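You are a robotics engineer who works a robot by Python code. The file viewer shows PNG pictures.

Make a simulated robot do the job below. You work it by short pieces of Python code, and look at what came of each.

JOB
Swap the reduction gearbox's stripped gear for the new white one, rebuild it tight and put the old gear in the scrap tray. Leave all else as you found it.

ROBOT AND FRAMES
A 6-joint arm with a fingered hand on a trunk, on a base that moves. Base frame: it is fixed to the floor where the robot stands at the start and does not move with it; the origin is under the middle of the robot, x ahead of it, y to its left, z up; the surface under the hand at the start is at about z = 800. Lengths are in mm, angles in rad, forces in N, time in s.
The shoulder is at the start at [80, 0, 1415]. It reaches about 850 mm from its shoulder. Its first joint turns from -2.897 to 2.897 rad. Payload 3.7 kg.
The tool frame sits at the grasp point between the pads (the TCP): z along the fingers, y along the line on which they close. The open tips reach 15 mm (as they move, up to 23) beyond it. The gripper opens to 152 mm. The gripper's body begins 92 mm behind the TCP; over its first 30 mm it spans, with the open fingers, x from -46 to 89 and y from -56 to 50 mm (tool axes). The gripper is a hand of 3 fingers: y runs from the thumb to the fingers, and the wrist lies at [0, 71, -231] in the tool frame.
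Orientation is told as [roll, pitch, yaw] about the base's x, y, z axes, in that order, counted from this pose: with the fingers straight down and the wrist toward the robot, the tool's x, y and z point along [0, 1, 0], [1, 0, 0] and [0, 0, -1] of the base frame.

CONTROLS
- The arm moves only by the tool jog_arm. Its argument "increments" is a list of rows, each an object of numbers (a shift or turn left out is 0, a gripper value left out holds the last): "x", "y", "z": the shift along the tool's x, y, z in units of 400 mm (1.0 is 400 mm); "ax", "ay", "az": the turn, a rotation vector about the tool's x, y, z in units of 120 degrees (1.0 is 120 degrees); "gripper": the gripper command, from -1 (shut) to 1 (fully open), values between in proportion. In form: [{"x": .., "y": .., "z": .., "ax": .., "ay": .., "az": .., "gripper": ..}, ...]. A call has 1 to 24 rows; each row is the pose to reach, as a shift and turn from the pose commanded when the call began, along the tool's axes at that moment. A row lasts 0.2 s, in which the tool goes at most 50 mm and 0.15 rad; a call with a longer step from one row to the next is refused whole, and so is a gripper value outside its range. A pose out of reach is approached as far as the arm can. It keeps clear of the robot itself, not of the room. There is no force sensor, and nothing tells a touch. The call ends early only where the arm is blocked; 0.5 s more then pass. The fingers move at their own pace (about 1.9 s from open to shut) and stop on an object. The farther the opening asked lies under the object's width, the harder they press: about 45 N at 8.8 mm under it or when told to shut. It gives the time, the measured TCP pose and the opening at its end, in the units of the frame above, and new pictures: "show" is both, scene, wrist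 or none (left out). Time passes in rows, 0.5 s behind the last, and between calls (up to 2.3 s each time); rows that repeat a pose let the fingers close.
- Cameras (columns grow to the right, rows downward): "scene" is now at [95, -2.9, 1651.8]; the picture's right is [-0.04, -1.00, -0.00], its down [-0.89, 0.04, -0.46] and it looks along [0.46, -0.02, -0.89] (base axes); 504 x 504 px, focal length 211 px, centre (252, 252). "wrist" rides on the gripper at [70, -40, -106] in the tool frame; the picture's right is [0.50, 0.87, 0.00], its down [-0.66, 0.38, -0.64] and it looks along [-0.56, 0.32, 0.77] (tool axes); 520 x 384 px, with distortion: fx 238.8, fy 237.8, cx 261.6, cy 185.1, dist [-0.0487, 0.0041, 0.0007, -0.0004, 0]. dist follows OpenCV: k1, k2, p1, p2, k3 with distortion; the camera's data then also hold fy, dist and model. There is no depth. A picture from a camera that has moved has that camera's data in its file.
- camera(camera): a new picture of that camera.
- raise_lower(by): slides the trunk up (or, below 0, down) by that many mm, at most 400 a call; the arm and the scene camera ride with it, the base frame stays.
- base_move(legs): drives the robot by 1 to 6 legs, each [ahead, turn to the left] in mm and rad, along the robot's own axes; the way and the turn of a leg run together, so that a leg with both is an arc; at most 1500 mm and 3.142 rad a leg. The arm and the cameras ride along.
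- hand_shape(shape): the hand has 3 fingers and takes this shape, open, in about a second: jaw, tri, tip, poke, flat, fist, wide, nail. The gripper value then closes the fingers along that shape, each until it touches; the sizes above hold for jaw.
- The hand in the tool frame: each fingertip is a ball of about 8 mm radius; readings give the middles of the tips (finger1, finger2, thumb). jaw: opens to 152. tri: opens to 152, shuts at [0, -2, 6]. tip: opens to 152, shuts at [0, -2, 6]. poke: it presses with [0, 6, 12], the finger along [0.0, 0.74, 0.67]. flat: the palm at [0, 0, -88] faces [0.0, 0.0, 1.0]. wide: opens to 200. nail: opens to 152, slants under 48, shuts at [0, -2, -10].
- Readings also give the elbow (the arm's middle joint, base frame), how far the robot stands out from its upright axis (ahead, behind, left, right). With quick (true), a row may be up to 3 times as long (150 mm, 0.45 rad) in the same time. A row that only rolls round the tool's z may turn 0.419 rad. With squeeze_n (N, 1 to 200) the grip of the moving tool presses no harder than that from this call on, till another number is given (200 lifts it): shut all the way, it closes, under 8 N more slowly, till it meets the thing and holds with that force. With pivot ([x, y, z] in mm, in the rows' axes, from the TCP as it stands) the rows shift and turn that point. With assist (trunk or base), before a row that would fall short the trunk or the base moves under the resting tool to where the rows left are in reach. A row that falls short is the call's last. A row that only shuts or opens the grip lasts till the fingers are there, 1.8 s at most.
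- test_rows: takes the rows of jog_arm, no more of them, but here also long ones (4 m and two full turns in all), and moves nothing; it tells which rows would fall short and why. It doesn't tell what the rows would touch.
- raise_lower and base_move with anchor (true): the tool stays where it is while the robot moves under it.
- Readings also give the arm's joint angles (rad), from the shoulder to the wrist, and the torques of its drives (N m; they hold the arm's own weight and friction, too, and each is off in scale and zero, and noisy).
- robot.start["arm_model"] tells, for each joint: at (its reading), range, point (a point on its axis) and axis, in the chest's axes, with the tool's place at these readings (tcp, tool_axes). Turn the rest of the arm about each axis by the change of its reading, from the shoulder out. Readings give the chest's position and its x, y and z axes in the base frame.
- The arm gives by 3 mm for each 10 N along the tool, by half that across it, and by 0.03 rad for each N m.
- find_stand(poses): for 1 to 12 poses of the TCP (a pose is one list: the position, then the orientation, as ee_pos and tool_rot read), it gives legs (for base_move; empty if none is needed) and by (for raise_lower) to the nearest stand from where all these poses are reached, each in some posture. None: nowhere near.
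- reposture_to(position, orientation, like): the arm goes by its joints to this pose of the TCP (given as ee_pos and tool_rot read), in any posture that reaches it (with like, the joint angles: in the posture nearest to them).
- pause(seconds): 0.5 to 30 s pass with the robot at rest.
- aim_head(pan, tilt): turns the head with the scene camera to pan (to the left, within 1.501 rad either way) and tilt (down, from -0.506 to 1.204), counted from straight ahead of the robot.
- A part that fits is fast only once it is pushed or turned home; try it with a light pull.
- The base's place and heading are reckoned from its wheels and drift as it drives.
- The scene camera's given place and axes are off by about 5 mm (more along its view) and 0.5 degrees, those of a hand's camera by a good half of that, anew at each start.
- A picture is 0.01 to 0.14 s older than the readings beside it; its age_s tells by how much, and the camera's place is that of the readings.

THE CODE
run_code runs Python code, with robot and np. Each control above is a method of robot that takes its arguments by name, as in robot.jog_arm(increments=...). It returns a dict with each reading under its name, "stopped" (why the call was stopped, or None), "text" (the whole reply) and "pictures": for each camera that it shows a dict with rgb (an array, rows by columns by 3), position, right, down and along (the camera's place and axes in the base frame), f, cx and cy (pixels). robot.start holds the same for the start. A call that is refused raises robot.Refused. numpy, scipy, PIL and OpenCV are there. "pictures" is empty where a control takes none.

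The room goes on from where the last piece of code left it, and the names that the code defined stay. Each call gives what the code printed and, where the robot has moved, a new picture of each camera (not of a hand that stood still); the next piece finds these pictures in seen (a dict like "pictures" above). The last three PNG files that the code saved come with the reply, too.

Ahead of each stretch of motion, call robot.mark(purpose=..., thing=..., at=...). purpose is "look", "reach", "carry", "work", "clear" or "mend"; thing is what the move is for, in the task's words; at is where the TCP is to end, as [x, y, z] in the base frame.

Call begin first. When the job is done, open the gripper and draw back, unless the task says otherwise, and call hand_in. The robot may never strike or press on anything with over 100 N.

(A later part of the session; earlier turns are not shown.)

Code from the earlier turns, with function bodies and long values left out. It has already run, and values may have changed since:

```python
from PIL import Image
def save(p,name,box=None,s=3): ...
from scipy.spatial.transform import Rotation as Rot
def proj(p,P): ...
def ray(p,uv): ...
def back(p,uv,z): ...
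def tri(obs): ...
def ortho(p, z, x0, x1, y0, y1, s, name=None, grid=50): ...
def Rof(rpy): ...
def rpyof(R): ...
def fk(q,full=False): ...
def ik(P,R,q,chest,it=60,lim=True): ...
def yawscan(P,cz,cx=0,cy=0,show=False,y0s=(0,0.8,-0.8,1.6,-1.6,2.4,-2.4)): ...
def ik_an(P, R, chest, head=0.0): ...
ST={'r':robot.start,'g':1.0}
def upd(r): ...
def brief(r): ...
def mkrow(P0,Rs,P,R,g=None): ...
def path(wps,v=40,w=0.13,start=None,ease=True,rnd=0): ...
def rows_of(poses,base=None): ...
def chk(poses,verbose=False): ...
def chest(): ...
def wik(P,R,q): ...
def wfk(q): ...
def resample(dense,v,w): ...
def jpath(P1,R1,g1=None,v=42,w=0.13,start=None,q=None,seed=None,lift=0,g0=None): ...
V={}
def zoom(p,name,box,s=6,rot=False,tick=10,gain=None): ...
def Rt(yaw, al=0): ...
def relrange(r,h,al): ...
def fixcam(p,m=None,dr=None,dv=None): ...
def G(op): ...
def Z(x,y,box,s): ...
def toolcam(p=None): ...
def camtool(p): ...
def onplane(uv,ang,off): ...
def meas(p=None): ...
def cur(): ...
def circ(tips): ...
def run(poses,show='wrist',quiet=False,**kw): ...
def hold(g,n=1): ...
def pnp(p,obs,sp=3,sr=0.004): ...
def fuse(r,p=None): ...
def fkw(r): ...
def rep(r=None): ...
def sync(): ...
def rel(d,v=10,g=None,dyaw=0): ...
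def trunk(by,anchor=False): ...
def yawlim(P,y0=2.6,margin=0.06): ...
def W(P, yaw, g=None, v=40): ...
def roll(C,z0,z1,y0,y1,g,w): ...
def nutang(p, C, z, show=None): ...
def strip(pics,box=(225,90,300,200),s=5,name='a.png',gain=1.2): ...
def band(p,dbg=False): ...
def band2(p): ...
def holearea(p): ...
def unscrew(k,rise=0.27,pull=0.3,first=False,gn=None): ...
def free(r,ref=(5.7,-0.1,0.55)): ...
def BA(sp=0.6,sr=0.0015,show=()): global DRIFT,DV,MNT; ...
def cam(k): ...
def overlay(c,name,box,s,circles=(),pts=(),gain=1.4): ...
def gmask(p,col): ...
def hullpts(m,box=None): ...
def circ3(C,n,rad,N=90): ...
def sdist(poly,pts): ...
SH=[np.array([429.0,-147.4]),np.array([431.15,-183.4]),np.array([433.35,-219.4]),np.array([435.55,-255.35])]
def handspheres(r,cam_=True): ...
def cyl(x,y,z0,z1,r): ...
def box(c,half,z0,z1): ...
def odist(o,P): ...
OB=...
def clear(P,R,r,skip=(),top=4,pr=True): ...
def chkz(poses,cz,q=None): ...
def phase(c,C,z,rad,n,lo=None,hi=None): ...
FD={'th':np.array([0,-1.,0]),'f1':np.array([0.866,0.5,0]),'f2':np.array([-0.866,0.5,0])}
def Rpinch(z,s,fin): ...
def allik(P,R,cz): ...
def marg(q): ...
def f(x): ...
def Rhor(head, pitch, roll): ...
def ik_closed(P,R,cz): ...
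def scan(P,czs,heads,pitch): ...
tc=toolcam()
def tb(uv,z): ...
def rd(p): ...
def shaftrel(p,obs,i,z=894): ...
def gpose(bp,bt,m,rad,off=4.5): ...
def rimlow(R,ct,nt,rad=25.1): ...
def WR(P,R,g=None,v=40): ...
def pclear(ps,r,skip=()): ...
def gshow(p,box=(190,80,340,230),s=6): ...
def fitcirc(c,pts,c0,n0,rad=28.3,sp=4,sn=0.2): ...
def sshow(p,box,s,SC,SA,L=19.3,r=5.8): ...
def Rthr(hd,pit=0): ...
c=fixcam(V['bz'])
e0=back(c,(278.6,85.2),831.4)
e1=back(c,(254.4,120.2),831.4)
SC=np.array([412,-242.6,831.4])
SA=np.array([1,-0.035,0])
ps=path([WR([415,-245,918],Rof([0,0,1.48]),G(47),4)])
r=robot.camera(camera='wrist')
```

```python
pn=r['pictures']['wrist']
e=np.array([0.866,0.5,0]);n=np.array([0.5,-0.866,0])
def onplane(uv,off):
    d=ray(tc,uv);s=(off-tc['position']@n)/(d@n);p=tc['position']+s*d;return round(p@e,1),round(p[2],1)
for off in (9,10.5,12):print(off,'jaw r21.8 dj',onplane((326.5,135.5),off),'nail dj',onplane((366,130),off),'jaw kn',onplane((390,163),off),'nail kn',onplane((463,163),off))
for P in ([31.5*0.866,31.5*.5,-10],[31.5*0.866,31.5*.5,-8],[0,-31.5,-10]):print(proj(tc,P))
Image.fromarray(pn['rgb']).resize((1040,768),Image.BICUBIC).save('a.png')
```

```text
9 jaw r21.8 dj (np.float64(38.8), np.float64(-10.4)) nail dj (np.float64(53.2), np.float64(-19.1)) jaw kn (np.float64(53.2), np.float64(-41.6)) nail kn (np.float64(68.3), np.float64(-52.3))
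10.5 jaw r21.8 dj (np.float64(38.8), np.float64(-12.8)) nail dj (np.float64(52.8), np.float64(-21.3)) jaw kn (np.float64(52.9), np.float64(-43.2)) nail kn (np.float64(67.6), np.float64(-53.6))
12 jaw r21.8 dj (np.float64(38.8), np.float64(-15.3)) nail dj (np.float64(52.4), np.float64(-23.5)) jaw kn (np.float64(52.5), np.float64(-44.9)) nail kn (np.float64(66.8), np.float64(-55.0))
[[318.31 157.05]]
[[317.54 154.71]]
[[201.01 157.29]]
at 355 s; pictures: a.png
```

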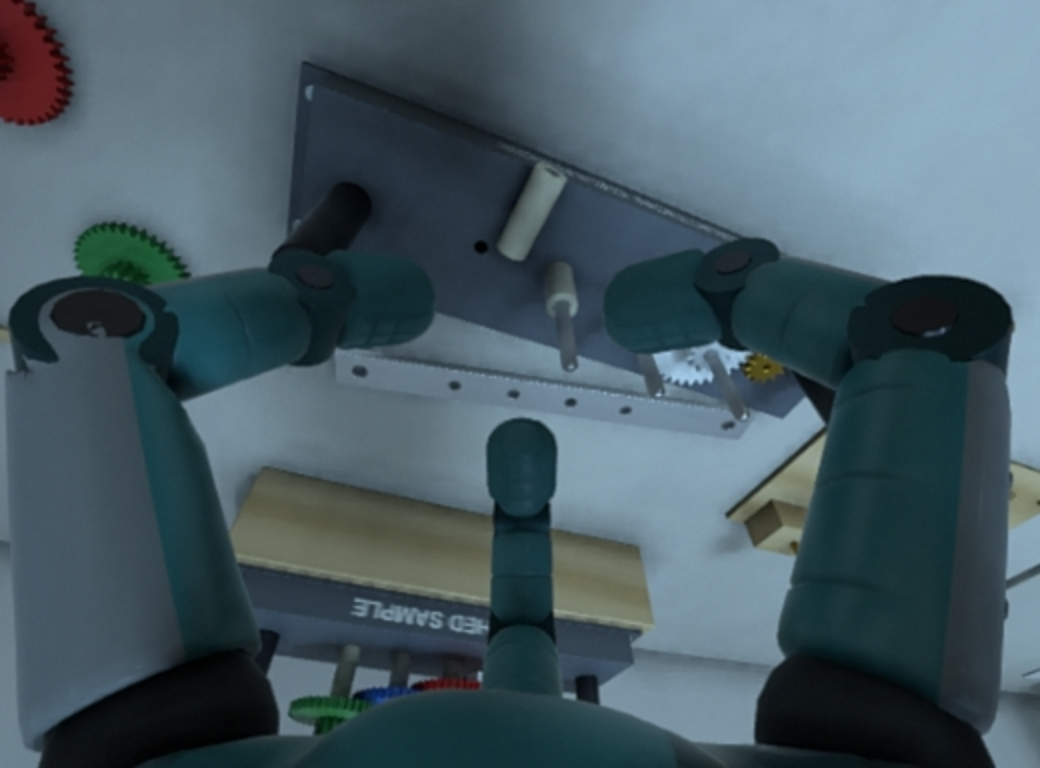

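```python
hs_jaw=handspheres
def hs_nail(r,cam_=True):
    dj=np.array([r+21,-23.]);kn=np.array([np.interp(r,[8,31.5],[54,67]),np.interp(r,[8,31.5],[-50,-55])])
    chain=[(np.array([r,-10.]),9),(dj,11),(kn,14),(np.array([38,-100.]),15)];S=[];L=[]
    for nm,a in(('f1',30),('f2',150),('th',-90)):
        e=np.array([np.cos(np.radians(a)),np.sin(np.radians(a))])
        for li,((p0,r0),(p1,r1)) in enumerate(zip(chain[:-1],chain[1:])):
            for s in np.linspace(0,1,8,endpoint=False):
                p=p0+(p1-p0)*s;rad=r0+(r1-r0)*s if li!=1 else (11 if s<0.7 else 14);S.append([*(p[0]*e),p[1],rad]);L.append(f'{nm}{li}.{s:.1f}')
    S0,L0=hs_jaw(r);k=[i for i,l in enumerate(L0) if l in('palm','cam','wrist')]
    return np.vstack([S,S0[k]]),L+[L0[i] for i in k]
handspheres=hs_nail
c=fixcam(V['ca']);print('hole',back(c,(240,122.7),825.5),'t3',back(c,(284.6,181.3),894),'sl3 top',back(c,(281,152),854.5))
e0=back(c,(275.7,85.3),831.4);e1=back(c,(255.5,125.5),831.4);print(e0,e1,np.linalg.norm(e1-e0),(e1-e0)/np.linalg.norm(e1-e0))
for yw in (2.58,2.63,2.68):
    R=Rof([0,0,yw]);P=np.array([412,-247,823.8])
    print(yw,[marg(q) for q in ik_closed(P,R,1471.5)],[marg(q) for q in ik_closed(P+[0,0,80],R,1471.5)])
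    for r_ in (26,18):print('   ',r_,clear(P,R,r_,skip=('base',),pr=False)[:4], min(clear(P+[0,0,dz],R,r_,skip=('base','sleeve'),pr=False)[0] for dz in range(0,80,5)))
def Rthr(hd): return Rpinch(np.array([np.cos(hd),np.sin(hd),0]),np.array([-np.sin(hd),np.cos(hd),0]),'f2')
for hd in np.arange(-0.6,0.91,0.15):
    R=Rthr(hd);P=np.array([*SH[2],905])+8*R[:,2]-8*R@FD['f2']
    print(round(hd,2),[np.round(q,2).tolist() for q in ik_closed(P,R,1471.5)],clear(P,R,22,skip=('sleeve','sh3'),pr=False)[:2])
```

```text
hole [ 436.27 -255.63  825.5 ] t3 [ 431.74 -219.76  894.  ] sl3 top [ 432.9  -219.07  854.5 ]
[ 392.97 -242.58  831.4 ] [ 430.45 -243.23  831.4 ] 37.47941957877741 [ 1.   -0.02  0.  ]
2.58 [0.82, 0.02] [0.65]
    26 [(-0.3, 'sh2', 'f22.0.0'), (3.3, 'sleeve', 'f10.0.0'), (5.2, 'sl3', 'f20.0.2'), (7.2, 'sl2', 'f21.0.1')] (-0.3, 'sh2', 'f22.0.0')
    18 [(-1.2, 'sleeve', 'f10.0.0'), (0.4, 'sh2', 'f22.0.0'), (4.4, 'sl3', 'f20.0.6'), (7.2, 'sh3', 'f20.0.6')] (0.4, 'sh2', 'f22.0.0')
2.63 [0.75, 0.05] [0.59]
    26 [(2.6, 'sleeve', 'th0.0.0'), (2.9, 'sh2', 'f22.0.0'), (6.7, 'sl3', 'f20.0.1'), (9.0, 'sl2', 'f21.0.1')] (2.9, 'sh2', 'f22.0.0')
    18 [(-1.9, 'sleeve', 'th0.0.0'), (3.3, 'sh2', 'f22.0.0'), (5.9, 'sl3', 'f20.0.5'), (8.7, 'sh3', 'f20.0.5')] (3.3, 'sh2', 'f22.0.0')
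2.68 [0.69, 0.08] [0.53]
    26 [(1.8, 'sleeve', 'th0.0.0'), (6.0, 'sh2', 'f22.0.1'), (8.1, 'sl3', 'f20.0.1'), (10.9, 'sh3', 'f20.0.1')] (6.0, 'sh2', 'f22.0.1')
    18 [(-2.7, 'sleeve', 'th0.0.0'), (6.2, 'sh2', 'f22.0.0'), (7.3, 'sl3', 'f20.0.5'), (10.1, 'sh3', 'f20.0.5')] (6.2, 'sh2', 'f22.0.0')
-0.6 [] [(-5.0, 'table', 'wrist'), (-3.0, 'sh1', 'f22.0.0')]
-0.45 [] [(-4.8, 'table', 'wrist'), (0.1, 'sh2', 'f21.0.0')]
-0.3 [] [(0.0, 'sh2', 'f21.0.0'), (0.3, 'table', 'wrist')]
-0.15 [] [(0.8, 'sh2', 'f20.0.9'), (7.7, 'table', 'wrist')]
0.0 [] [(3.3, 'sh2', 'f20.0.9'), (12.8, 'table', 'wrist')]
0.15 [] [(6.7, 'sh2', 'f20.0.8'), (12.1, 'base', 'f12.0.0')]
0.3 [] [(10.2, 'sh2', 'f20.0.6'), (12.0, 'base', 'f12.0.0')]
0.45 [] [(10.6, 'table', 'wrist'), (12.0, 'base', 'f12.0.0')]
0.6 [] [(3.7, 'table', 'wrist'), (12.0, 'base', 'f12.0.0')]
0.75 [] [(-3.1, 'table', 'wrist'), (12.0, 'base', 'f12.0.0')]
0.9 [] [(-5.0, 'table', 'wrist'), (5.2, 'postR', 'f12.0.4')]
at 355 s; pictures: none, as the robot has not moved
```

```python
def Rthr(hd,sg): return Rpinch(np.array([np.cos(hd),np.sin(hd),0]),sg*np.array([-np.sin(hd),np.cos(hd),0]),'f2')
for sg in (1,-1):
  for cz in (1380,1430,1471.5):
    print('sg',sg,'cz',cz)
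    for hd in np.arange(-0.9,1.21,0.15):
        R=Rthr(hd,sg);P=np.array([*SH[2],905])+8*R[:,2]-8*R@FD['f2'];s=ik_closed(P,R,cz)
        if s:print('  ',round(hd,2),[np.round(q,2).tolist() for q in s],clear(P,R,18,skip=('sleeve','sh3'),pr=False)[:2])
print(ik_closed([412,-247,824],Rof([0,0,2.66]),1471.5))
```

```text
sg 1 cz 1380
   -0.3 [[-0.8, -0.12, 0.0, 1.01, -2.09, -1.88, -0.3]] [(0.0, 'sh2', 'f21.0.0'), (0.3, 'table', 'wrist')]
   -0.15 [[-0.71, -0.2, 0.0, 1.08, -2.22, -1.73, -0.18]] [(1.3, 'sh2', 'f21.0.0'), (7.7, 'table', 'wrist')]
   0.0 [[-0.53, -0.27, 0.0, 1.12, -2.42, -1.56, -0.0]] [(4.4, 'sh2', 'f21.0.0'), (12.8, 'table', 'wrist')]
   0.15 [[-0.26, -0.3, 0.0, 1.15, -2.72, -1.39, 0.27]] [(8.0, 'sh2', 'f20.0.9'), (14.0, 'base', 'f12.0.0')]
   0.45 [[0.33, -0.26, 0.0, 1.12, 2.81, -1.35, 0.95]] [(10.6, 'table', 'wrist'), (13.9, 'base', 'f12.0.0')]
   0.6 [[0.5, -0.2, 0.0, 1.08, 2.56, -1.44, 1.18]] [(3.7, 'table', 'wrist'), (13.9, 'base', 'f12.0.0')]
   0.75 [[0.6, -0.12, 0.0, 1.0, 2.4, -1.55, 1.33]] [(-3.1, 'table', 'wrist'), (13.3, 'postR', 'f12.0.1')]
   0.9 [[0.64, -0.02, 0.0, 0.9, 2.28, -1.66, 1.43]] [(-5.0, 'table', 'wrist'), (6.0, 'postR', 'f12.0.4')]
   1.05 [[0.65, 0.1, 0.0, 0.74, 2.18, -1.78, 1.48]] [(-5.0, 'table', 'wrist'), (-2.9, 'postR', 'f12.0.6')]
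sg 1 cz 1430
   0.0 [[-0.53, -0.05, 0.0, 0.58, -2.39, -1.8, 0.22]] [(4.4, 'sh2', 'f21.0.0'), (12.8, 'table', 'wrist')]
   0.15 [[-0.26, -0.1, 0.0, 0.63, -2.73, -1.68, 0.4]] [(8.0, 'sh2', 'f20.0.9'), (14.0, 'base', 'f12.0.0')]
   0.45 [[0.33, -0.05, 0.0, 0.58, 2.82, -1.66, 0.84]] [(10.6, 'table', 'wrist'), (13.9, 'base', 'f12.0.0')]
sg 1 cz 1471.5
sg -1 cz 1380
   -0.9 [[-0.86, -0.11, 0.0, 1.54, -0.99, -1.32, 2.21]] [(-12.3, 'whitep', 'th2.0.1'), (-10.3, 'sh1', 'th2.0.2')]
   -0.75 [[-0.85, -0.21, 0.0, 1.63, -0.99, -1.19, 2.13]] [(-16.6, 'studL', 'cam'), (-10.7, 'whitep', 'th2.0.1')]
   -0.6 [[-0.82, -0.3, 0.0, 1.71, -0.98, -1.03, 2.04]] [(-12.4, 'sh2', 'th1.0.2'), (-5.3, 'whitep', 'th2.0.0')]
   -0.45 [[-0.75, -0.39, 0.0, 1.77, -0.94, -0.83, 1.91], [-0.75, -0.39, 0.0, 1.77, 2.2, 0.83, -1.23]] [(-11.1, 'sh2', 'th1.0.1'), (-0.6, 'white', 'th2.0.0')]
   -0.3 [[-0.61, -0.46, 0.0, 1.81, -0.81, -0.59, 1.66], [-0.61, -0.46, 0.0, 1.81, 2.33, 0.59, -1.48]] [(-7.4, 'sh2', 'th1.0.0'), (1.1, 'white', 'th2.0.0')]
   -0.15 [[-0.37, -0.51, 0.0, 1.83, -0.28, -0.36, 0.98]] [(-3.2, 'sh2', 'th1.0.0'), (6.5, 'white', 'th2.0.0')]
   0.0 [[-0.06, -0.53, 0.0, 1.84, 0.69, -0.46, -0.19], [-0.06, -0.53, 0.0, 1.84, -2.45, 0.46, 2.95]] [(1.1, 'sh2', 'th0.0.9'), (13.3, 'white', 'th1.0.9')]
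   0.15 [[0.24, -0.5, 0.0, 1.83, 0.98, -0.8, -0.67], [0.24, -0.5, 0.0, 1.83, -2.17, 0.8, 2.47]] [(4.9, 'sh2', 'th0.0.6'), (14.9, 'base', 'th2.0.0')]
   0.3 [[0.45, -0.44, 0.0, 1.8, 1.01, -1.11, -0.87]] [(8.1, 'sh2', 'th0.0.4'), (16.4, 'base', 'th2.0.0')]
   0.45 [[0.57, -0.36, 0.0, 1.75, 1.0, -1.35, -1.0]] [(10.7, 'sh2', 'th0.0.0'), (17.9, 'base', 'th2.0.0')]
   0.6 [[0.63, -0.27, 0.0, 1.69, 0.98, -1.53, -1.09]] [(11.1, 'studR', 'f22.0.0'), (12.5, 'postR', 'f22.0.0')]
   0.75 [[0.65, -0.18, 0.0, 1.61, 0.95, -1.68, -1.17]] [(7.1, 'studR', 'f22.0.1'), (9.7, 'postR', 'f22.0.1')]
   0.9 [[0.65, -0.08, 0.0, 1.51, 0.92, -1.8, -1.26]] [(2.5, 'studR', 'f22.0.4'), (6.7, 'postR', 'f22.0.4')]
   1.05 [[0.63, 0.02, 0.0, 1.4, 0.87, -1.89, -1.35]] [(-3.4, 'studR', 'f22.0.6'), (4.0, 'postR', 'f22.0.6')]
   1.2 [[0.59, 0.12, 0.0, 1.28, 0.82, -1.97, -1.45]] [(-9.0, 'studR', 'f22.0.8'), (-3.3, 'postR', 'palm')]
sg -1 cz 1430
   -0.9 [[-0.86, -0.05, 0.0, 1.28, -1.05, -1.21, 2.4]] [(-12.3, 'whitep', 'th2.0.1'), (-10.3, 'sh1', 'th2.0.2')]
   -0.75 [[-0.85, -0.15, 0.0, 1.38, -1.07, -1.08, 2.32]] [(-16.6, 'studL', 'cam'), (-10.7, 'whitep', 'th2.0.1')]
   -0.6 [[-0.82, -0.24, 0.0, 1.46, -1.09, -0.93, 2.24], [-0.82, -0.24, 0.0, 1.46, 2.05, 0.93, -0.9]] [(-12.4, 'sh2', 'th1.0.2'), (-5.3, 'whitep', 'th2.0.0')]
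   -0.45 [[-0.75, -0.33, 0.0, 1.52, -1.1, -0.73, 2.13], [-0.75, -0.33, 0.0, 1.52, 2.04, 0.73, -1.01]] [(-11.1, 'sh2', 'th1.0.1'), (-0.6, 'white', 'th2.0.0')]
   -0.3 [[-0.61, -0.4, 0.0, 1.56, -1.06, -0.48, 1.95], [-0.61, -0.4, 0.0, 1.56, 2.08, 0.48, -1.19]] [(-7.4, 'sh2', 'th1.0.0'), (1.1, 'white', 'th2.0.0')]
   -0.15 [[-0.37, -0.44, 0.0, 1.59, -0.53, -0.19, 1.23], [-0.37, -0.44, 0.0, 1.59, 2.61, 0.19, -1.91]] [(-3.2, 'sh2', 'th1.0.0'), (6.5, 'white', 'th2.0.0')]
   0.0 [[-0.06, -0.46, 0.0, 1.6, 1.01, -0.34, -0.54], [-0.06, -0.46, 0.0, 1.6, -2.13, 0.34, 2.61]] [(1.1, 'sh2', 'th0.0.9'), (13.3, 'white', 'th1.0.9')]
   0.15 [[0.24, -0.43, 0.0, 1.58, 1.14, -0.71, -0.9], [0.24, -0.43, 0.0, 1.58, -2.0, 0.71, 2.24]] [(4.9, 'sh2', 'th0.0.6'), (14.9, 'base', 'th2.0.0')]
   0.3 [[0.45, -0.38, 0.0, 1.55, 1.1, -1.02, -1.06]] [(8.1, 'sh2', 'th0.0.4'), (16.4, 'base', 'th2.0.0')]
   0.45 [[0.57, -0.3, 0.0, 1.5, 1.05, -1.25, -1.16]] [(10.7, 'sh2', 'th0.0.0'), (17.9, 'base', 'th2.0.0')]
   0.6 [[0.63, -0.21, 0.0, 1.44, 0.99, -1.43, -1.25]] [(11.1, 'studR', 'f22.0.0'), (12.5, 'postR', 'f22.0.0')]
   0.75 [[0.65, -0.12, 0.0, 1.35, 0.94, -1.56, -1.33]] [(7.1, 'studR', 'f22.0.1'), (9.7, 'postR', 'f22.0.1')]
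   0.9 [[0.65, -0.02, 0.0, 1.25, 0.89, -1.67, -1.42]] [(2.5, 'studR', 'f22.0.4'), (6.7, 'postR', 'f22.0.4')]
   1.05 [[0.63, 0.08, 0.0, 1.12, 0.83, -1.75, -1.52]] [(-3.4, 'studR', 'f22.0.6'), (4.0, 'postR', 'f22.0.6')]
   1.2 [[0.59, 0.2, 0.0, 0.97, 0.76, -1.8, -1.63]] [(-9.0, 'studR', 'f22.0.8'), (-3.3, 'postR', 'palm')]
sg -1 cz 1471.5
   -0.9 [[-0.86, 0.03, 0.0, 1.0, -1.13, -1.12, 2.59]] [(-12.3, 'whitep', 'th2.0.1'), (-10.3, 'sh1', 'th2.0.2')]
   -0.75 [[-0.85, -0.07, 0.0, 1.12, -1.17, -1.0, 2.51]] [(-16.6, 'studL', 'cam'), (-10.7, 'whitep', 'th2.0.1')]
   -0.6 [[-0.82, -0.17, 0.0, 1.21, -1.22, -0.86, 2.44], [-0.82, -0.17, 0.0, 1.21, 1.92, 0.86, -0.7]] [(-12.4, 'sh2', 'th1.0.2'), (-5.3, 'whitep', 'th2.0.0')]
   -0.45 [[-0.75, -0.25, 0.0, 1.28, -1.28, -0.67, 2.38], [-0.75, -0.25, 0.0, 1.28, 1.86, 0.67, -0.77]] [(-11.1, 'sh2', 'th1.0.1'), (-0.6, 'white', 'th2.0.0')]
   -0.3 [[-0.61, -0.32, 0.0, 1.33, -1.38, -0.42, 2.3], [-0.61, -0.32, 0.0, 1.33, 1.77, 0.42, -0.84]] [(-7.4, 'sh2', 'th1.0.0'), (1.1, 'white', 'th2.0.0')]
   -0.15 [[-0.37, -0.37, 0.0, 1.35, -1.49, -0.1, 2.2], [-0.37, -0.37, 0.0, 1.35, 1.66, 0.1, -0.94]] [(-3.2, 'sh2', 'th1.0.0'), (6.5, 'white', 'th2.0.0')]
   0.0 [[-0.06, -0.38, 0.0, 1.36, 1.48, -0.29, -1.03], [-0.06, -0.38, 0.0, 1.36, -1.66, 0.29, 2.12]] [(1.1, 'sh2', 'th0.0.9'), (13.3, 'white', 'th1.0.9')]
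   0.15 [[0.24, -0.36, 0.0, 1.35, 1.33, -0.66, -1.14], [0.24, -0.36, 0.0, 1.35, -1.81, 0.66, 2.0]] [(4.9, 'sh2', 'th0.0.6'), (14.9, 'base', 'th2.0.0')]
   0.3 [[0.45, -0.3, 0.0, 1.31, 1.2, -0.95, -1.24], [0.45, -0.3, 0.0, 1.31, -1.94, 0.95, 1.91]] [(8.1, 'sh2', 'th0.0.4'), (16.4, 'base', 'th2.0.0')]
   0.45 [[0.57, -0.23, 0.0, 1.26, 1.1, -1.17, -1.32]] [(10.7, 'sh2', 'th0.0.0'), (17.9, 'base', 'th2.0.0')]
   0.6 [[0.63, -0.14, 0.0, 1.18, 1.02, -1.33, -1.4]] [(11.1, 'studR', 'f22.0.0'), (12.5, 'postR', 'f22.0.0')]
   0.75 [[0.65, -0.04, 0.0, 1.08, 0.95, -1.45, -1.49]] [(7.1, 'studR', 'f22.0.1'), (9.7, 'postR', 'f22.0.1')]
   0.9 [[0.65, 0.07, 0.0, 0.95, 0.88, -1.54, -1.58]] [(2.5, 'studR', 'f22.0.4'), (6.7, 'postR', 'f22.0.4')]
   1.05 [[0.63, 0.19, 0.0, 0.78, 0.81, -1.59, -1.69]] [(-3.4, 'studR', 'f22.0.6'), (4.0, 'postR', 'f22.0.6')]
[array([-0.16, -0.13,  0.  ,  1.55, -0.51, -0.9 , -2.29]), array([-0.16, -0.13,  0.  ,  1.55,  2.63,  0.9 ,  0.85])]
at 355 s; pictures: none, as the robot has not moved
```

```python
SC=np.array([411.9,-242.8,831.4]);SA=np.array([1,-0.02,0]);OB['sleeve']=('o',SC,SA,18.7,5.8)
RS=Rof([0,0,2.66]);PS=SC-4.6*RS@FD['f2'];PS[2]=823.5;print(PS)
BIAS=np.array([-2.3,-2.0,1.8]);RB=Rot.from_rotvec([-0.003,0.002,-0.002]).as_matrix()
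ps=path([WR([PS[0],PS[1],905],RS,G(36),30)],w=0.145)
ps+=path([WR(PS+[0,0,22],RS,G(36),20)],start=ps[-1][:2])
ps=[(P,R,G(36)) for P,R,g in ps]
print(chk(ps),pclear(ps,27,('sleeve',)))
if not chk(ps)[0] and pclear(ps,27,('sleeve',))[1][0]>3:
    run(ps)
    V['cb']=ST['pic']
    Image.fromarray(sshow(V['cb'],(180,90,340,230),6,SC,SA,18.7)).save('a.png')
```

```text
[ 412.09 -247.4   823.5 ]
([], np.float64(0.15), array([-0.16, -0.14,  0.  ,  1.63, -0.48, -0.96, -2.33])) (11, (4.8, 'sh2', 'f21.0.9'))
t 357.7 TCP [ 412.44 -247.01  844.35] err [-1.95 -1.62  0.65] rot err [-2.88  3.82  1.86] fk err [-2.2  -2.03  1.84] [-4.13  2.32  1.63] stop None
   gap 35.6 tips [[22.7, 12.5, -10.3], [-22.9, 12.7, -10.1], [0.5, -27.4, -9.5]] centre [-0.16 -0.91] r 26.5 world [ 413.34 -247.29  854.32] tq [0.31, 3.43, 1.04, 5.5, -0.38, 0.36, 0.12] chest 1471.5
at 358 s; pictures: scene, wrist, a.png
```

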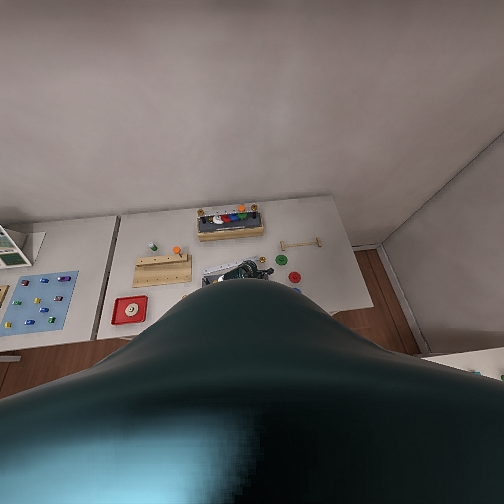

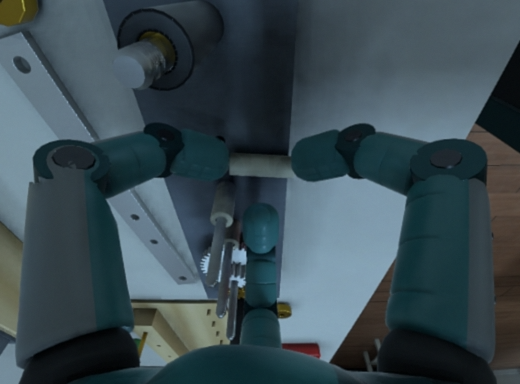

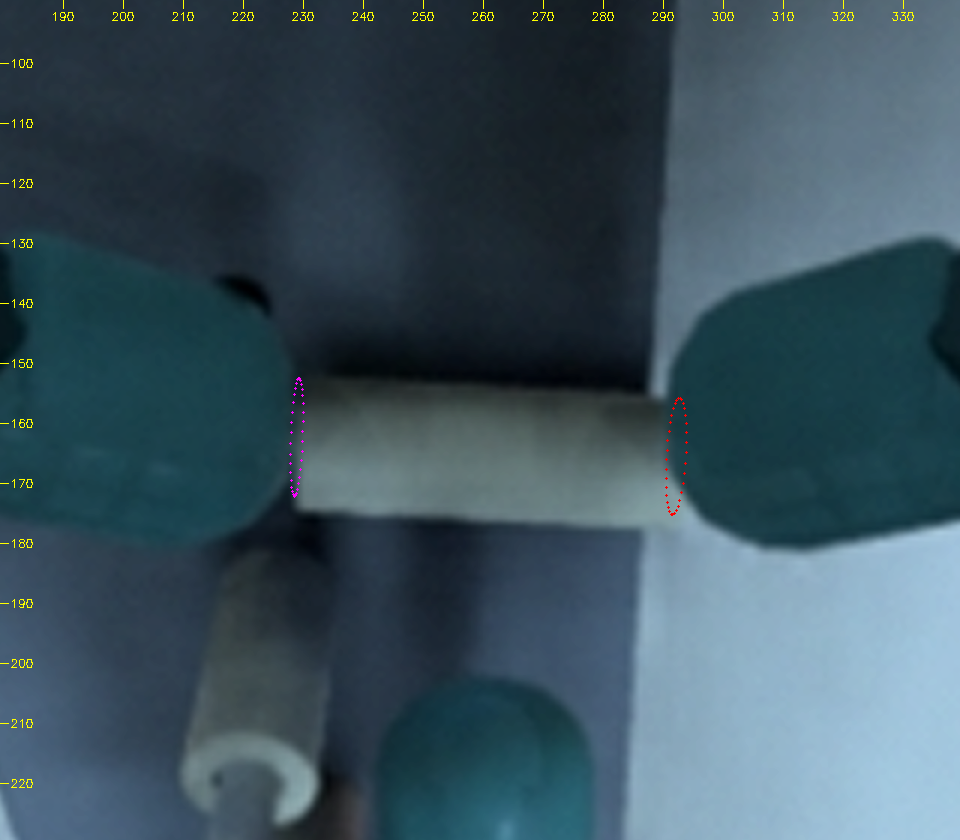

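```python
P,R=cur()
run(path([(P+[-0.3,-0.1,-14],R,G(36),7),(P+[-0.3,-0.1,-20],R,G(36),3)]))
V['cc']=ST['pic']
Image.fromarray(sshow(V['cc'],(180,110,340,250),6,SC,SA,18.7,6.4)).save('a.png')
```

```text
t 359.0 TCP [ 412.27 -246.72  824.41] err [-1.83 -1.22  0.71] rot err [-3.61  3.76  1.61] fk err [-2.06 -2.41  2.53] [-3.49  0.81  0.68] stop None
   gap 35.6 tips [[22.7, 12.5, -10.3], [-22.9, 12.7, -10.1], [0.5, -27.4, -9.5]] centre [-0.16 -0.91] r 26.5 world [ 413.16 -246.99  834.38] tq [0.95, 3.99, 1.3, 5.47, -0.22, 0.46, -0.01] chest 1471.5
at 359 s; pictures: scene, wrist, a.png
```

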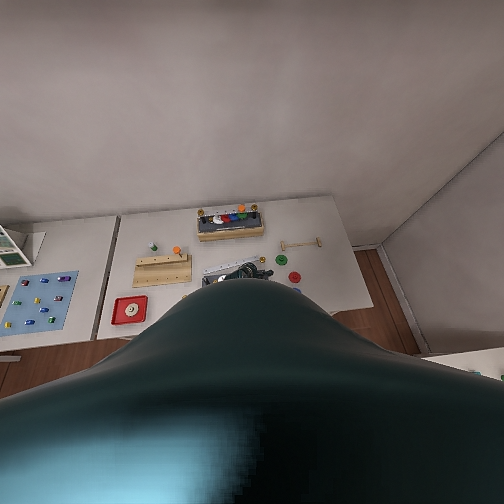

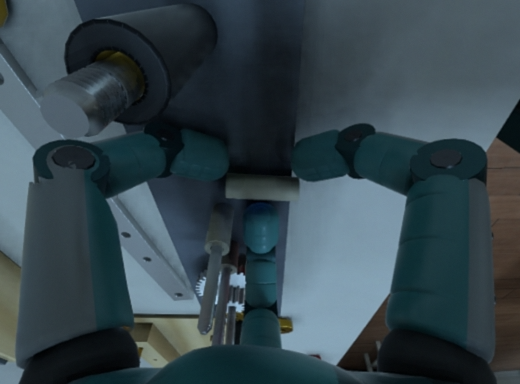

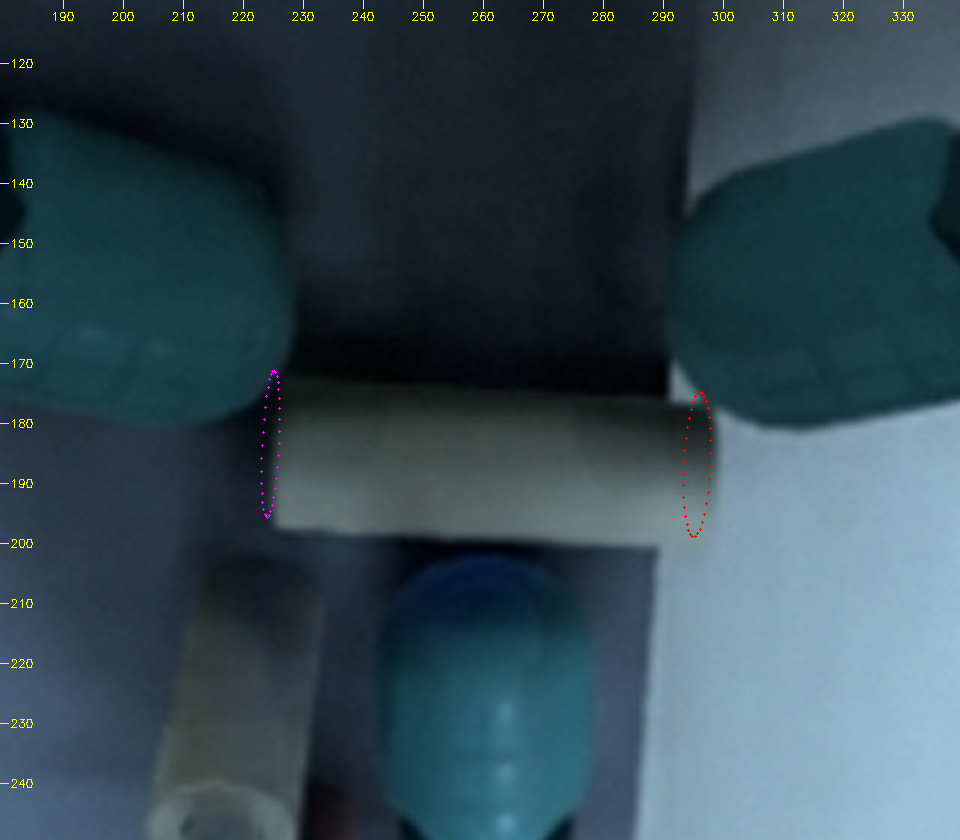

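```python
run(rel([0,0,-2.6],v=3))
V['cd']=ST['pic']
Image.fromarray(sshow(V['cd'],(180,110,340,250),6,SC,SA,18.7,6.4)).save('a.png')
```

```text
t 359.5 TCP [ 411.57 -248.35  824.73] err [-2.52 -2.86  3.63] rot err [-3.11  2.21 -0.6 ] fk err [-1.53 -2.77  3.46] [-5.44 -0.    1.37] stop None
   gap 35.7 tips [[22.7, 12.5, -10.3], [-22.9, 12.7, -10.1], [0.0, -25.6, -10.0]] centre [-0.15  0.3 ] r 25.9 world [ 411.38 -248.08  834.87] tq [0.17, 3.5, 1.03, 3.91, -0.11, 0.3, 0.14] chest 1471.0
at 360 s; pictures: scene, wrist, a.png
```

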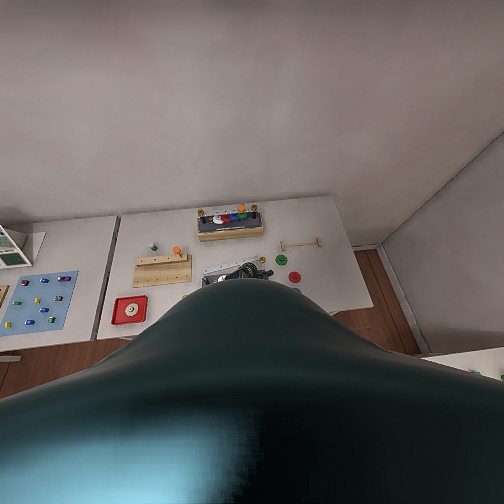

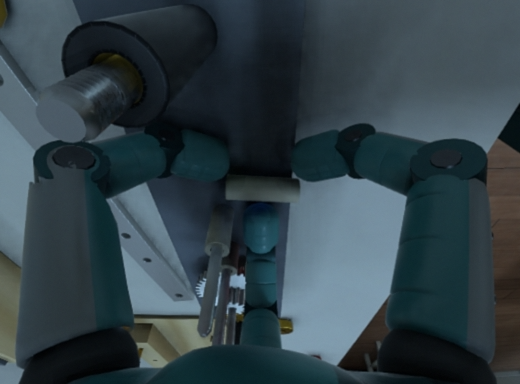

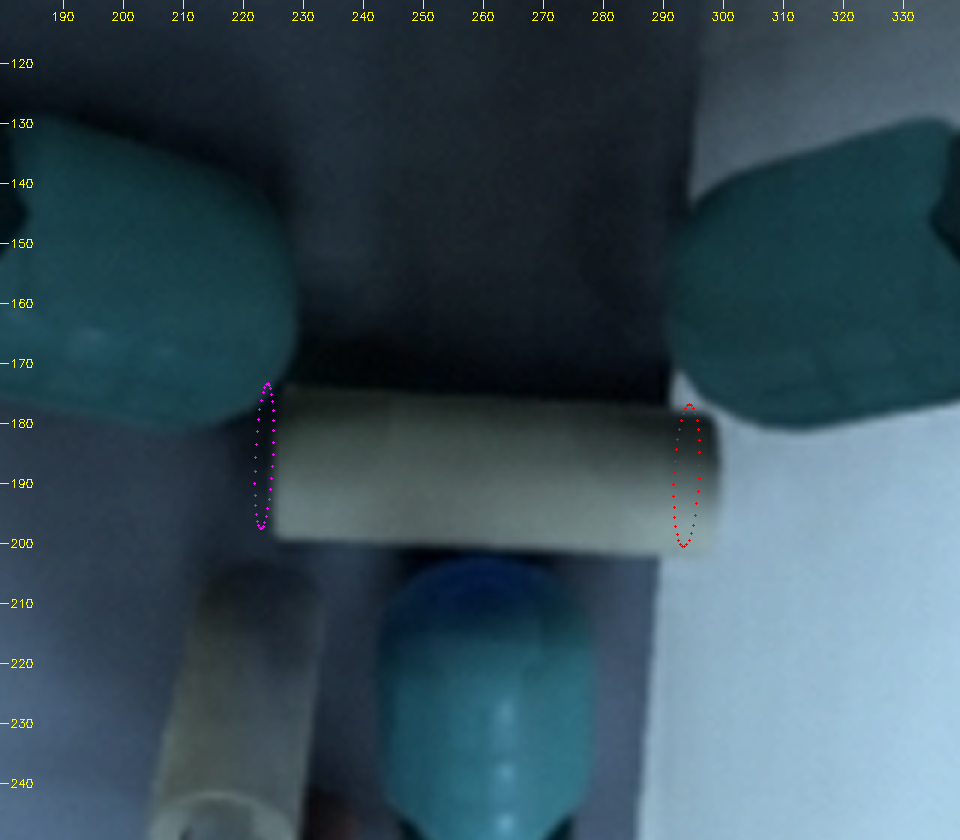

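```python
P,R=cur()
run([(P+[0,0,0.8],R,-1)]*5,squeeze_n=5)
V['ce']=ST['pic']
Image.fromarray(sshow(V['ce'],(180,110,340,250),6,SC,SA,18.7,6.4)).save('a.png')
```

```text
t 361.0 TCP [ 412.04 -248.18  822.7 ] err [-2.05 -2.68  0.8 ] rot err [-3.26  2.44 -0.6 ] fk err [-2.22 -2.63  1.01] [-4.49  1.66  0.81] stop None
   gap 22.3 tips [[19.9, 11.3, -12.2], [-11.6, 7.3, -10.1], [-0.5, -16.5, -10.7]] centre [5.25 0.67] r 18.1 world [ 409.03 -252.52  833.7 ] tq [0.55, 3.6, 1.03, 4.45, -0.32, 0.37, 0.05] chest 1470.5
at 361 s; pictures: scene, wrist, a.png
```

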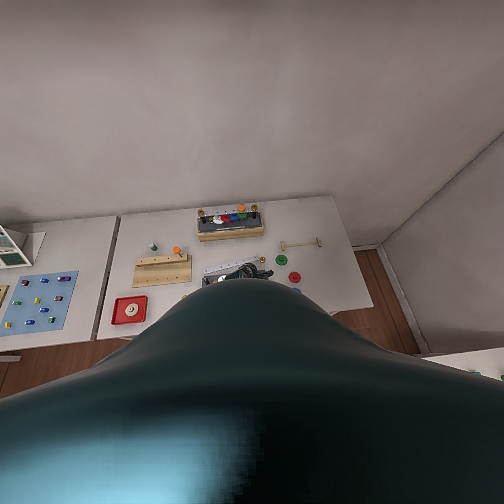

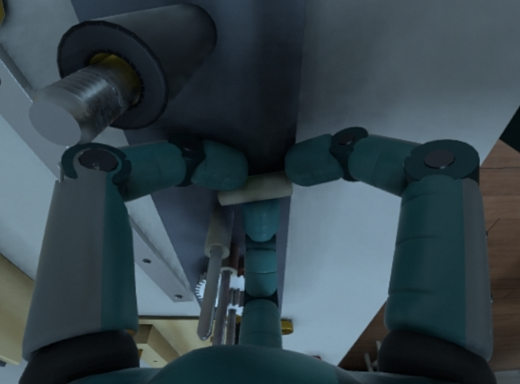

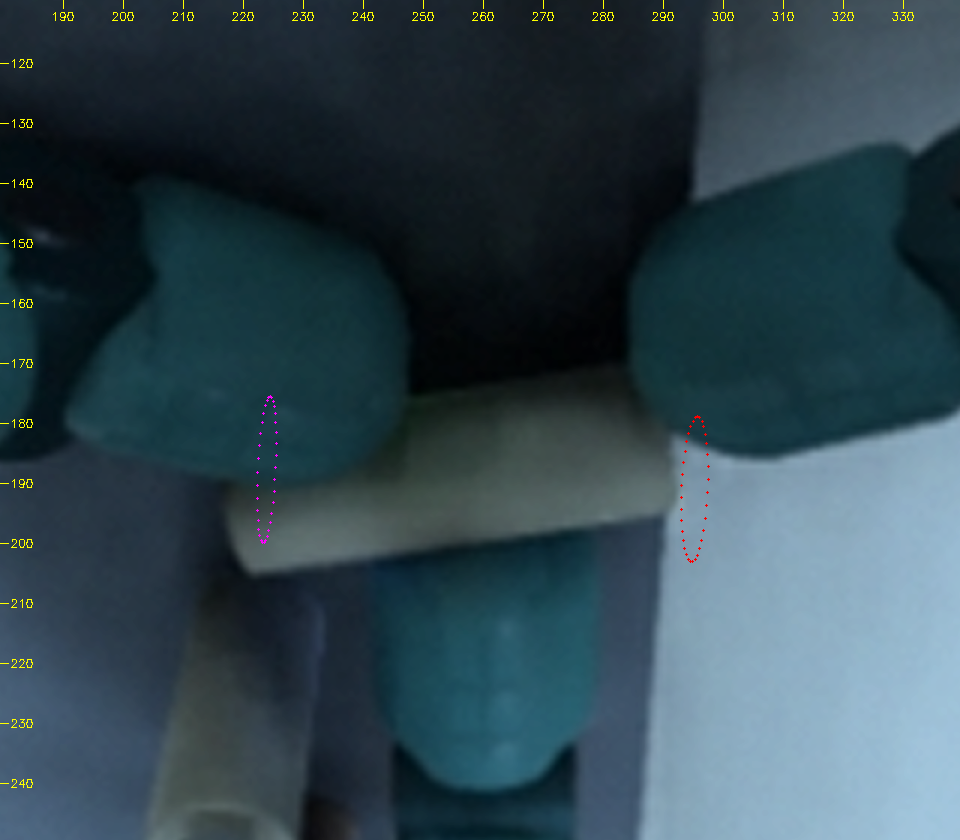

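```python
P,R=cur()
run([(P+[0,0,1.8],R,-1)]*3,squeeze_n=5)
V['cf']=ST['pic']
zoom(V['cf'],'a.png',(180,110,340,250),6,gain=1.5)
```

```text
t 362.1 TCP [ 411.13 -247.83  823.36] err [-2.96 -2.34 -0.34] rot err [-3.78  3.21 -0.27] fk err [-2.71 -2.79  0.56] [-5.08  2.46  1.16] stop None
   gap 20.8 tips [[19.5, 10.8, -11.2], [-11.6, 7.3, -10.1], [-0.5, -16.5, -10.7]] centre [4.91 0.51] r 17.9 world [ 408.42 -251.94  834.04] tq [0.63, 4.22, 1.19, 5.27, -0.25, 0.41, 0.09] chest 1470.6
at 362 s; pictures: scene, wrist, a.png
```

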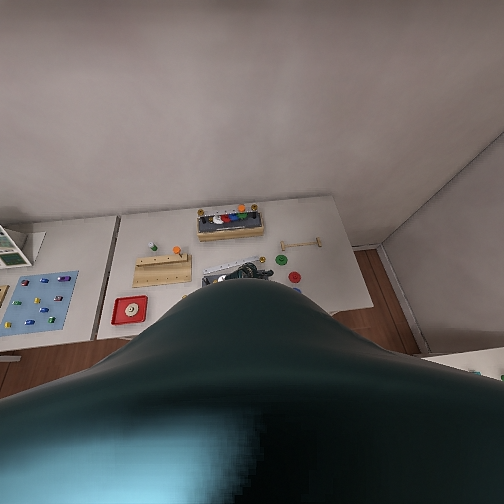

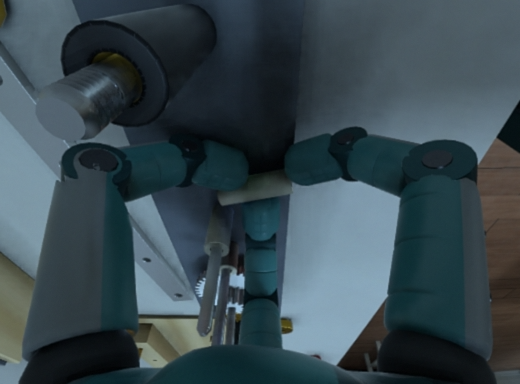

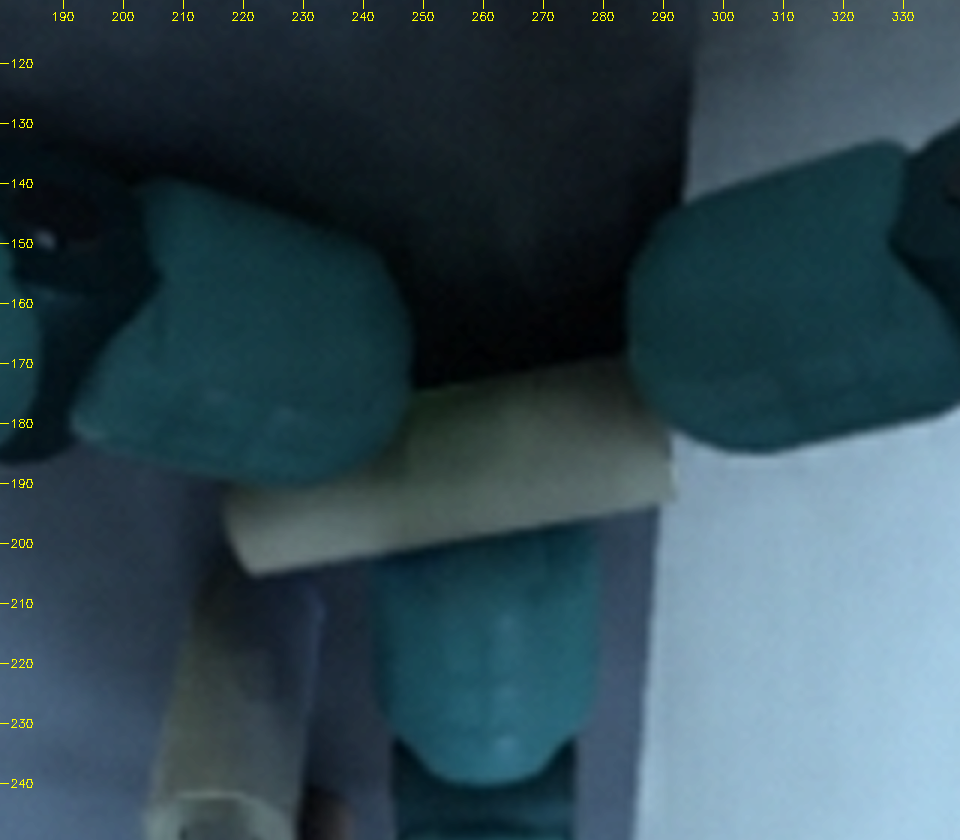

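```python
c=fixcam(V['cf'])
for p in ('cd','cf'):print(camtool(V[p])[0])
# silhouette side lines
def zt(uv,z):return tb(uv,z)
for z in (-7,-8.5):
    e0=tb((290.3,180.3),z);e1=tb((219.8,192.6),z);print(z,rd(e0),rd(e1),np.linalg.norm(e0-e1),rd((e0+e1)/2))
e0=back(c,(290.3,180.3),831.9);e1=back(c,(219.8,192.6),831.9);print(e0,e1,np.linalg.norm(e1-e0),np.degrees(np.arctan2(*(e1-e0)[1::-1])))
SC=(e0+e1)/2;SA=(e1-e0)/np.linalg.norm(e1-e0);OB['sleeve']=('o',SC,SA,18.7,6.4)
print('front edge',back(c,(294,130),825.5),back(c,(287,240),825.5))
for yw in (2.75,2.8,2.86):
    R=Rof([0,0,yw]);P=SC-4.6*R@FD['f2'];P[2]=824.5
    print(yw,P,[marg(q) for q in ik_closed(P,R,1470.5)],[marg(q) for q in ik_closed(P+[0,0,80],R,1470.5)],'f1 tip',P+R@(24*FD['f1']))
    for r_ in (24,18):print('   ',r_,clear(P,R,r_,skip=('base',),pr=False)[:4])
Image.fromarray(sshow(V['cf'],(180,110,340,250),6,SC,SA,18.7,6.4)).save('a.png')
```

```text
[ 411.57 -248.35  824.73]
[ 411.13 -247.83  823.36]
-7 [15.71  0.61] [-21.78   9.11] 38.44265406847048 [-3.04  4.86]
-8.5 [15.48 -0.6 ] [-21.42   7.77] 37.84233385410652 [-2.97  3.58]
[ 395.7  -249.12  831.9 ] [ 432.19 -239.19  831.9 ] 37.811393322377405 15.225446725530325
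front edge [ 396.29 -274.06  825.5 ] [ 390.5  -191.17  825.5 ]
2.75 [ 414.55 -248.72  824.5 ] [0.57, 0.11] [0.43] f1 tip [ 395.53 -263.35  824.5 ]
    24 [(-0.4, 'sleeve', 'f10.0.0'), (7.3, 'sl3', 'f20.0.2'), (8.1, 'sh2', 'f22.0.0'), (10.1, 'sh3', 'f20.0.2')]
    18 [(-3.7, 'sleeve', 'f10.0.0'), (6.8, 'sl3', 'f20.0.5'), (8.2, 'sh2', 'f22.0.0'), (9.6, 'sh3', 'f20.0.5')]
2.8 [ 414.78 -248.68  824.5 ] [0.49, 0.12] [0.36] f1 tip [ 396.51 -264.24  824.5 ]
    24 [(0.3, 'sleeve', 'f10.0.0'), (8.5, 'sl3', 'f20.0.1'), (10.8, 'sh2', 'f22.0.1'), (11.3, 'sh3', 'f20.0.1')]
    18 [(-2.9, 'sleeve', 'f10.0.0'), (8.0, 'sl3', 'f20.0.5'), (10.8, 'sh3', 'f20.0.5'), (11.0, 'sh2', 'f22.0.0')]
2.86 [ 415.05 -248.62  824.5 ] [0.4, 0.06] [0.28] f1 tip [ 397.75 -265.25  824.5 ]
    24 [(1.2, 'sleeve', 'f10.0.0'), (9.9, 'sl3', 'f20.0.1'), (12.7, 'sh3', 'f20.0.1'), (14.1, 'sh2', 'f22.0.1')]
    18 [(-1.9, 'sleeve', 'f10.0.0'), (9.3, 'sl3', 'f20.0.4'), (12.1, 'sh3', 'f20.0.4'), (14.2, 'sh2', 'f22.0.1')]
at 362 s; pictures: a.png
```

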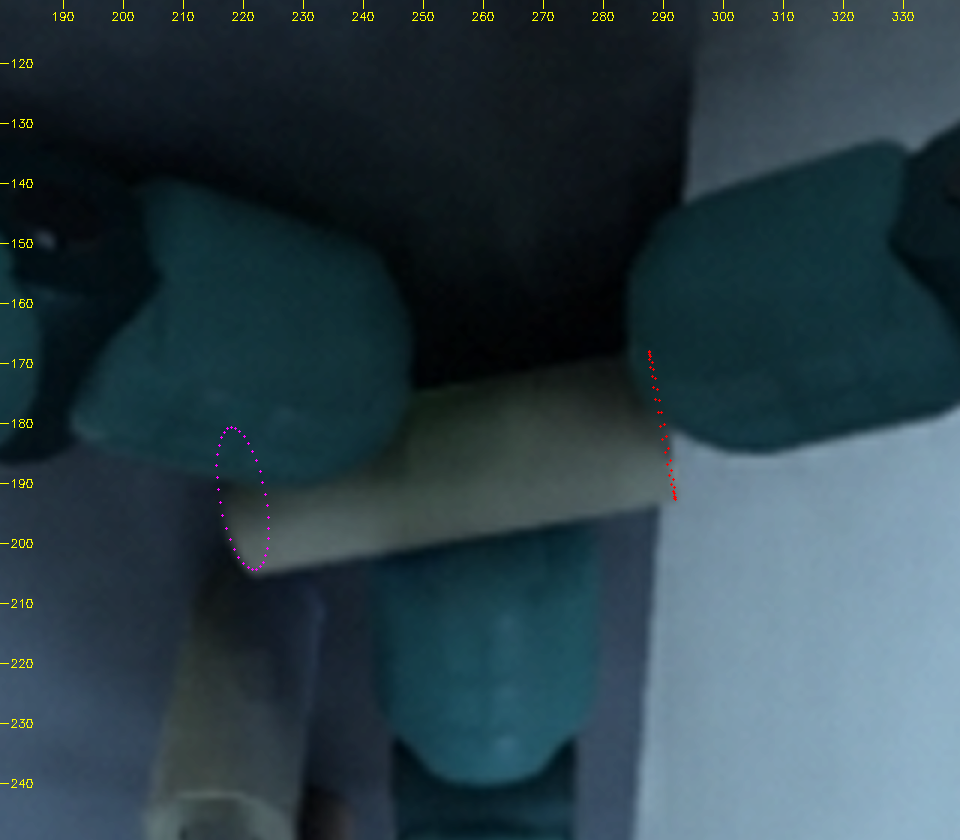

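```python
RS=Rof([0,0,2.875]);PS=SC-5.2*RS@FD['f2'];PS[2]=824
BIAS=np.array([-2.6,-2.4,0.6]);RB=Rot.from_rotvec([-0.004,0.0025,0.0]).as_matrix()
P,R=cur()
ps=[(P+[0,0,0.5],R,G(34))]*3
ps+=[(a,b,G(34)) for a,b,c in path([WR(PS+[0,0,1.5],RS,None,2)],w=0.08,start=ps[-1][:2])]
ps+=[WR(PS,RS,G(34))[:3]]
run(ps,squeeze_n=5)
V['cg']=ST['pic']
Image.fromarray(sshow(V['cg'],(180,110,340,250),6,SC,SA,18.7,6.4)).save('a.png')
```

```text
t 364.8 TCP [ 413.79 -248.27  824.37] err [-4.08 -1.49  0.97] rot err [-5.08  7.14 -2.27] fk err [-3.25 -2.16  1.03] [-6.02  5.52 -0.19] stop None
   gap 33.6 tips [[22.1, 13.0, -10.6], [-22.5, 11.9, -10.0], [0.2, -24.2, -8.7]] centre [0.08 0.91] r 25.1 world [ 412.93 -248.1   834.14] tq [0.97, 4.21, 1.25, 5.38, -0.15, 0.55, 0.07] chest 1470.6
at 365 s; pictures: scene, wrist, a.png
```

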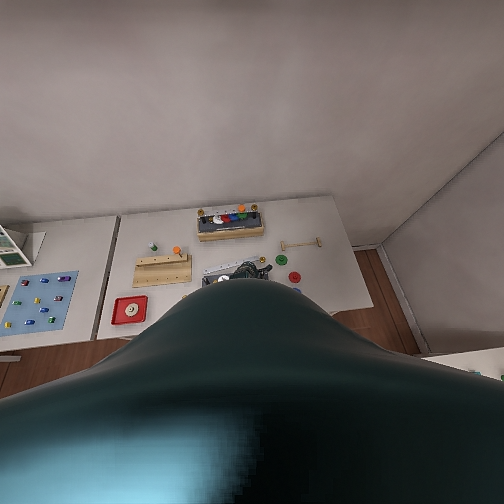

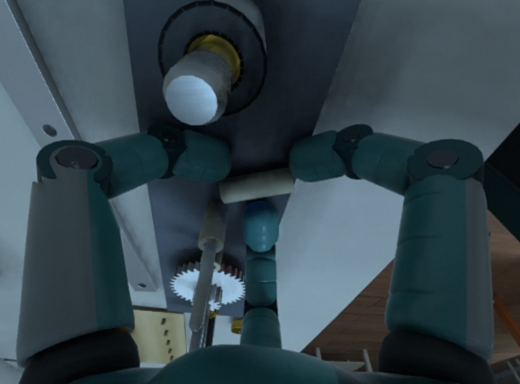

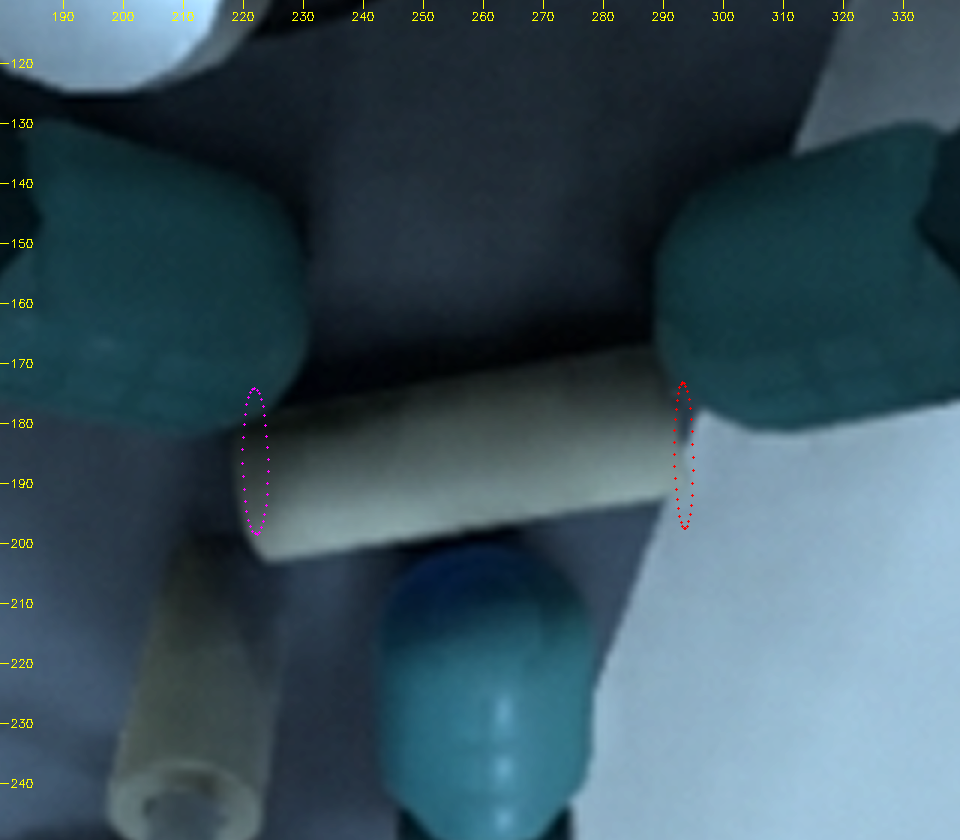

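```python
c=fixcam(V['cg']);Pn,Rn=camtool(V['cg'])
e0=tb((293,178.3),-7.5);e1=tb((222,190.2),-7.5);print(rd(e0),rd(e1),np.linalg.norm(e0-e1))
e0=Pn+Rn@e0;e1=Pn+Rn@e1;SC=(e0+e1)/2;SA=(e1-e0);SA[2]=0;SA/=np.linalg.norm(SA);OB['sleeve']=('o',SC,SA,18.7,6.4);print(SC,np.degrees(np.arctan2(SA[1],SA[0])))
P,R=cur();dy=0.15
R2=Rot.from_euler('z',dy).as_matrix()@Rn;P2=SC-5.5*R2@FD['f2'];d=P2-Pn;d[2]=0;print(d)
ps=rel(d,v=1.6,g=G(34),dyaw=dy)
print(chk(ps),[marg(q) for q in ik_closed(P2*[1,1,0]+[0,0,824],R2,1470.6)],[marg(q) for q in ik_closed(P2*[1,1,0]+[0,0,850],R2,1470.6)],clear(P2*[1,1,0]+[0,0,824],R2,25,skip=('base',),pr=False)[:4])
run(ps,squeeze_n=5)
V['ch']=ST['pic']
Image.fromarray(sshow(V['ch'],(180,110,340,250),6,SC,SA,18.7,6.4)).save('a.png')
```

```text
[16.92 -1.11] [-20.28   6.94] 38.06344410549412
[ 414.72 -245.02  831.86] 26.811946382069117
[ 3.09 -1.8   0.  ]
([], np.float64(0.1), array([-0.05, -0.13,  0.  ,  1.55, -0.15, -0.73, -2.9 ])) [0.1] [0.08] [(2.1, 'sleeve', 'f10.0.0'), (12.6, 'sl3', 'f20.0.0'), (15.4, 'sh3', 'f20.0.0'), (21.6, 'studR', 'cam')]
t 365.8 TCP [ 419.43 -251.28  824.65] err [-1.53 -2.7   1.25] rot err [-6.65  5.74 -6.2 ] fk err [-2.63 -3.51  1.17] [-7.89  5.76 -4.34] stop None
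   gap 33.6 tips [[22.1, 13.0, -10.6], [-22.5, 11.9, -10.0], [0.2, -24.2, -8.7]] centre [0.08 0.91] r 25.1 world [ 418.55 -251.23  834.42] tq [0.67, 3.55, 1.43, 5.58, 0.01, 0.69, 0.01] chest 1470.6
at 366 s; pictures: scene, wrist, a.png
```

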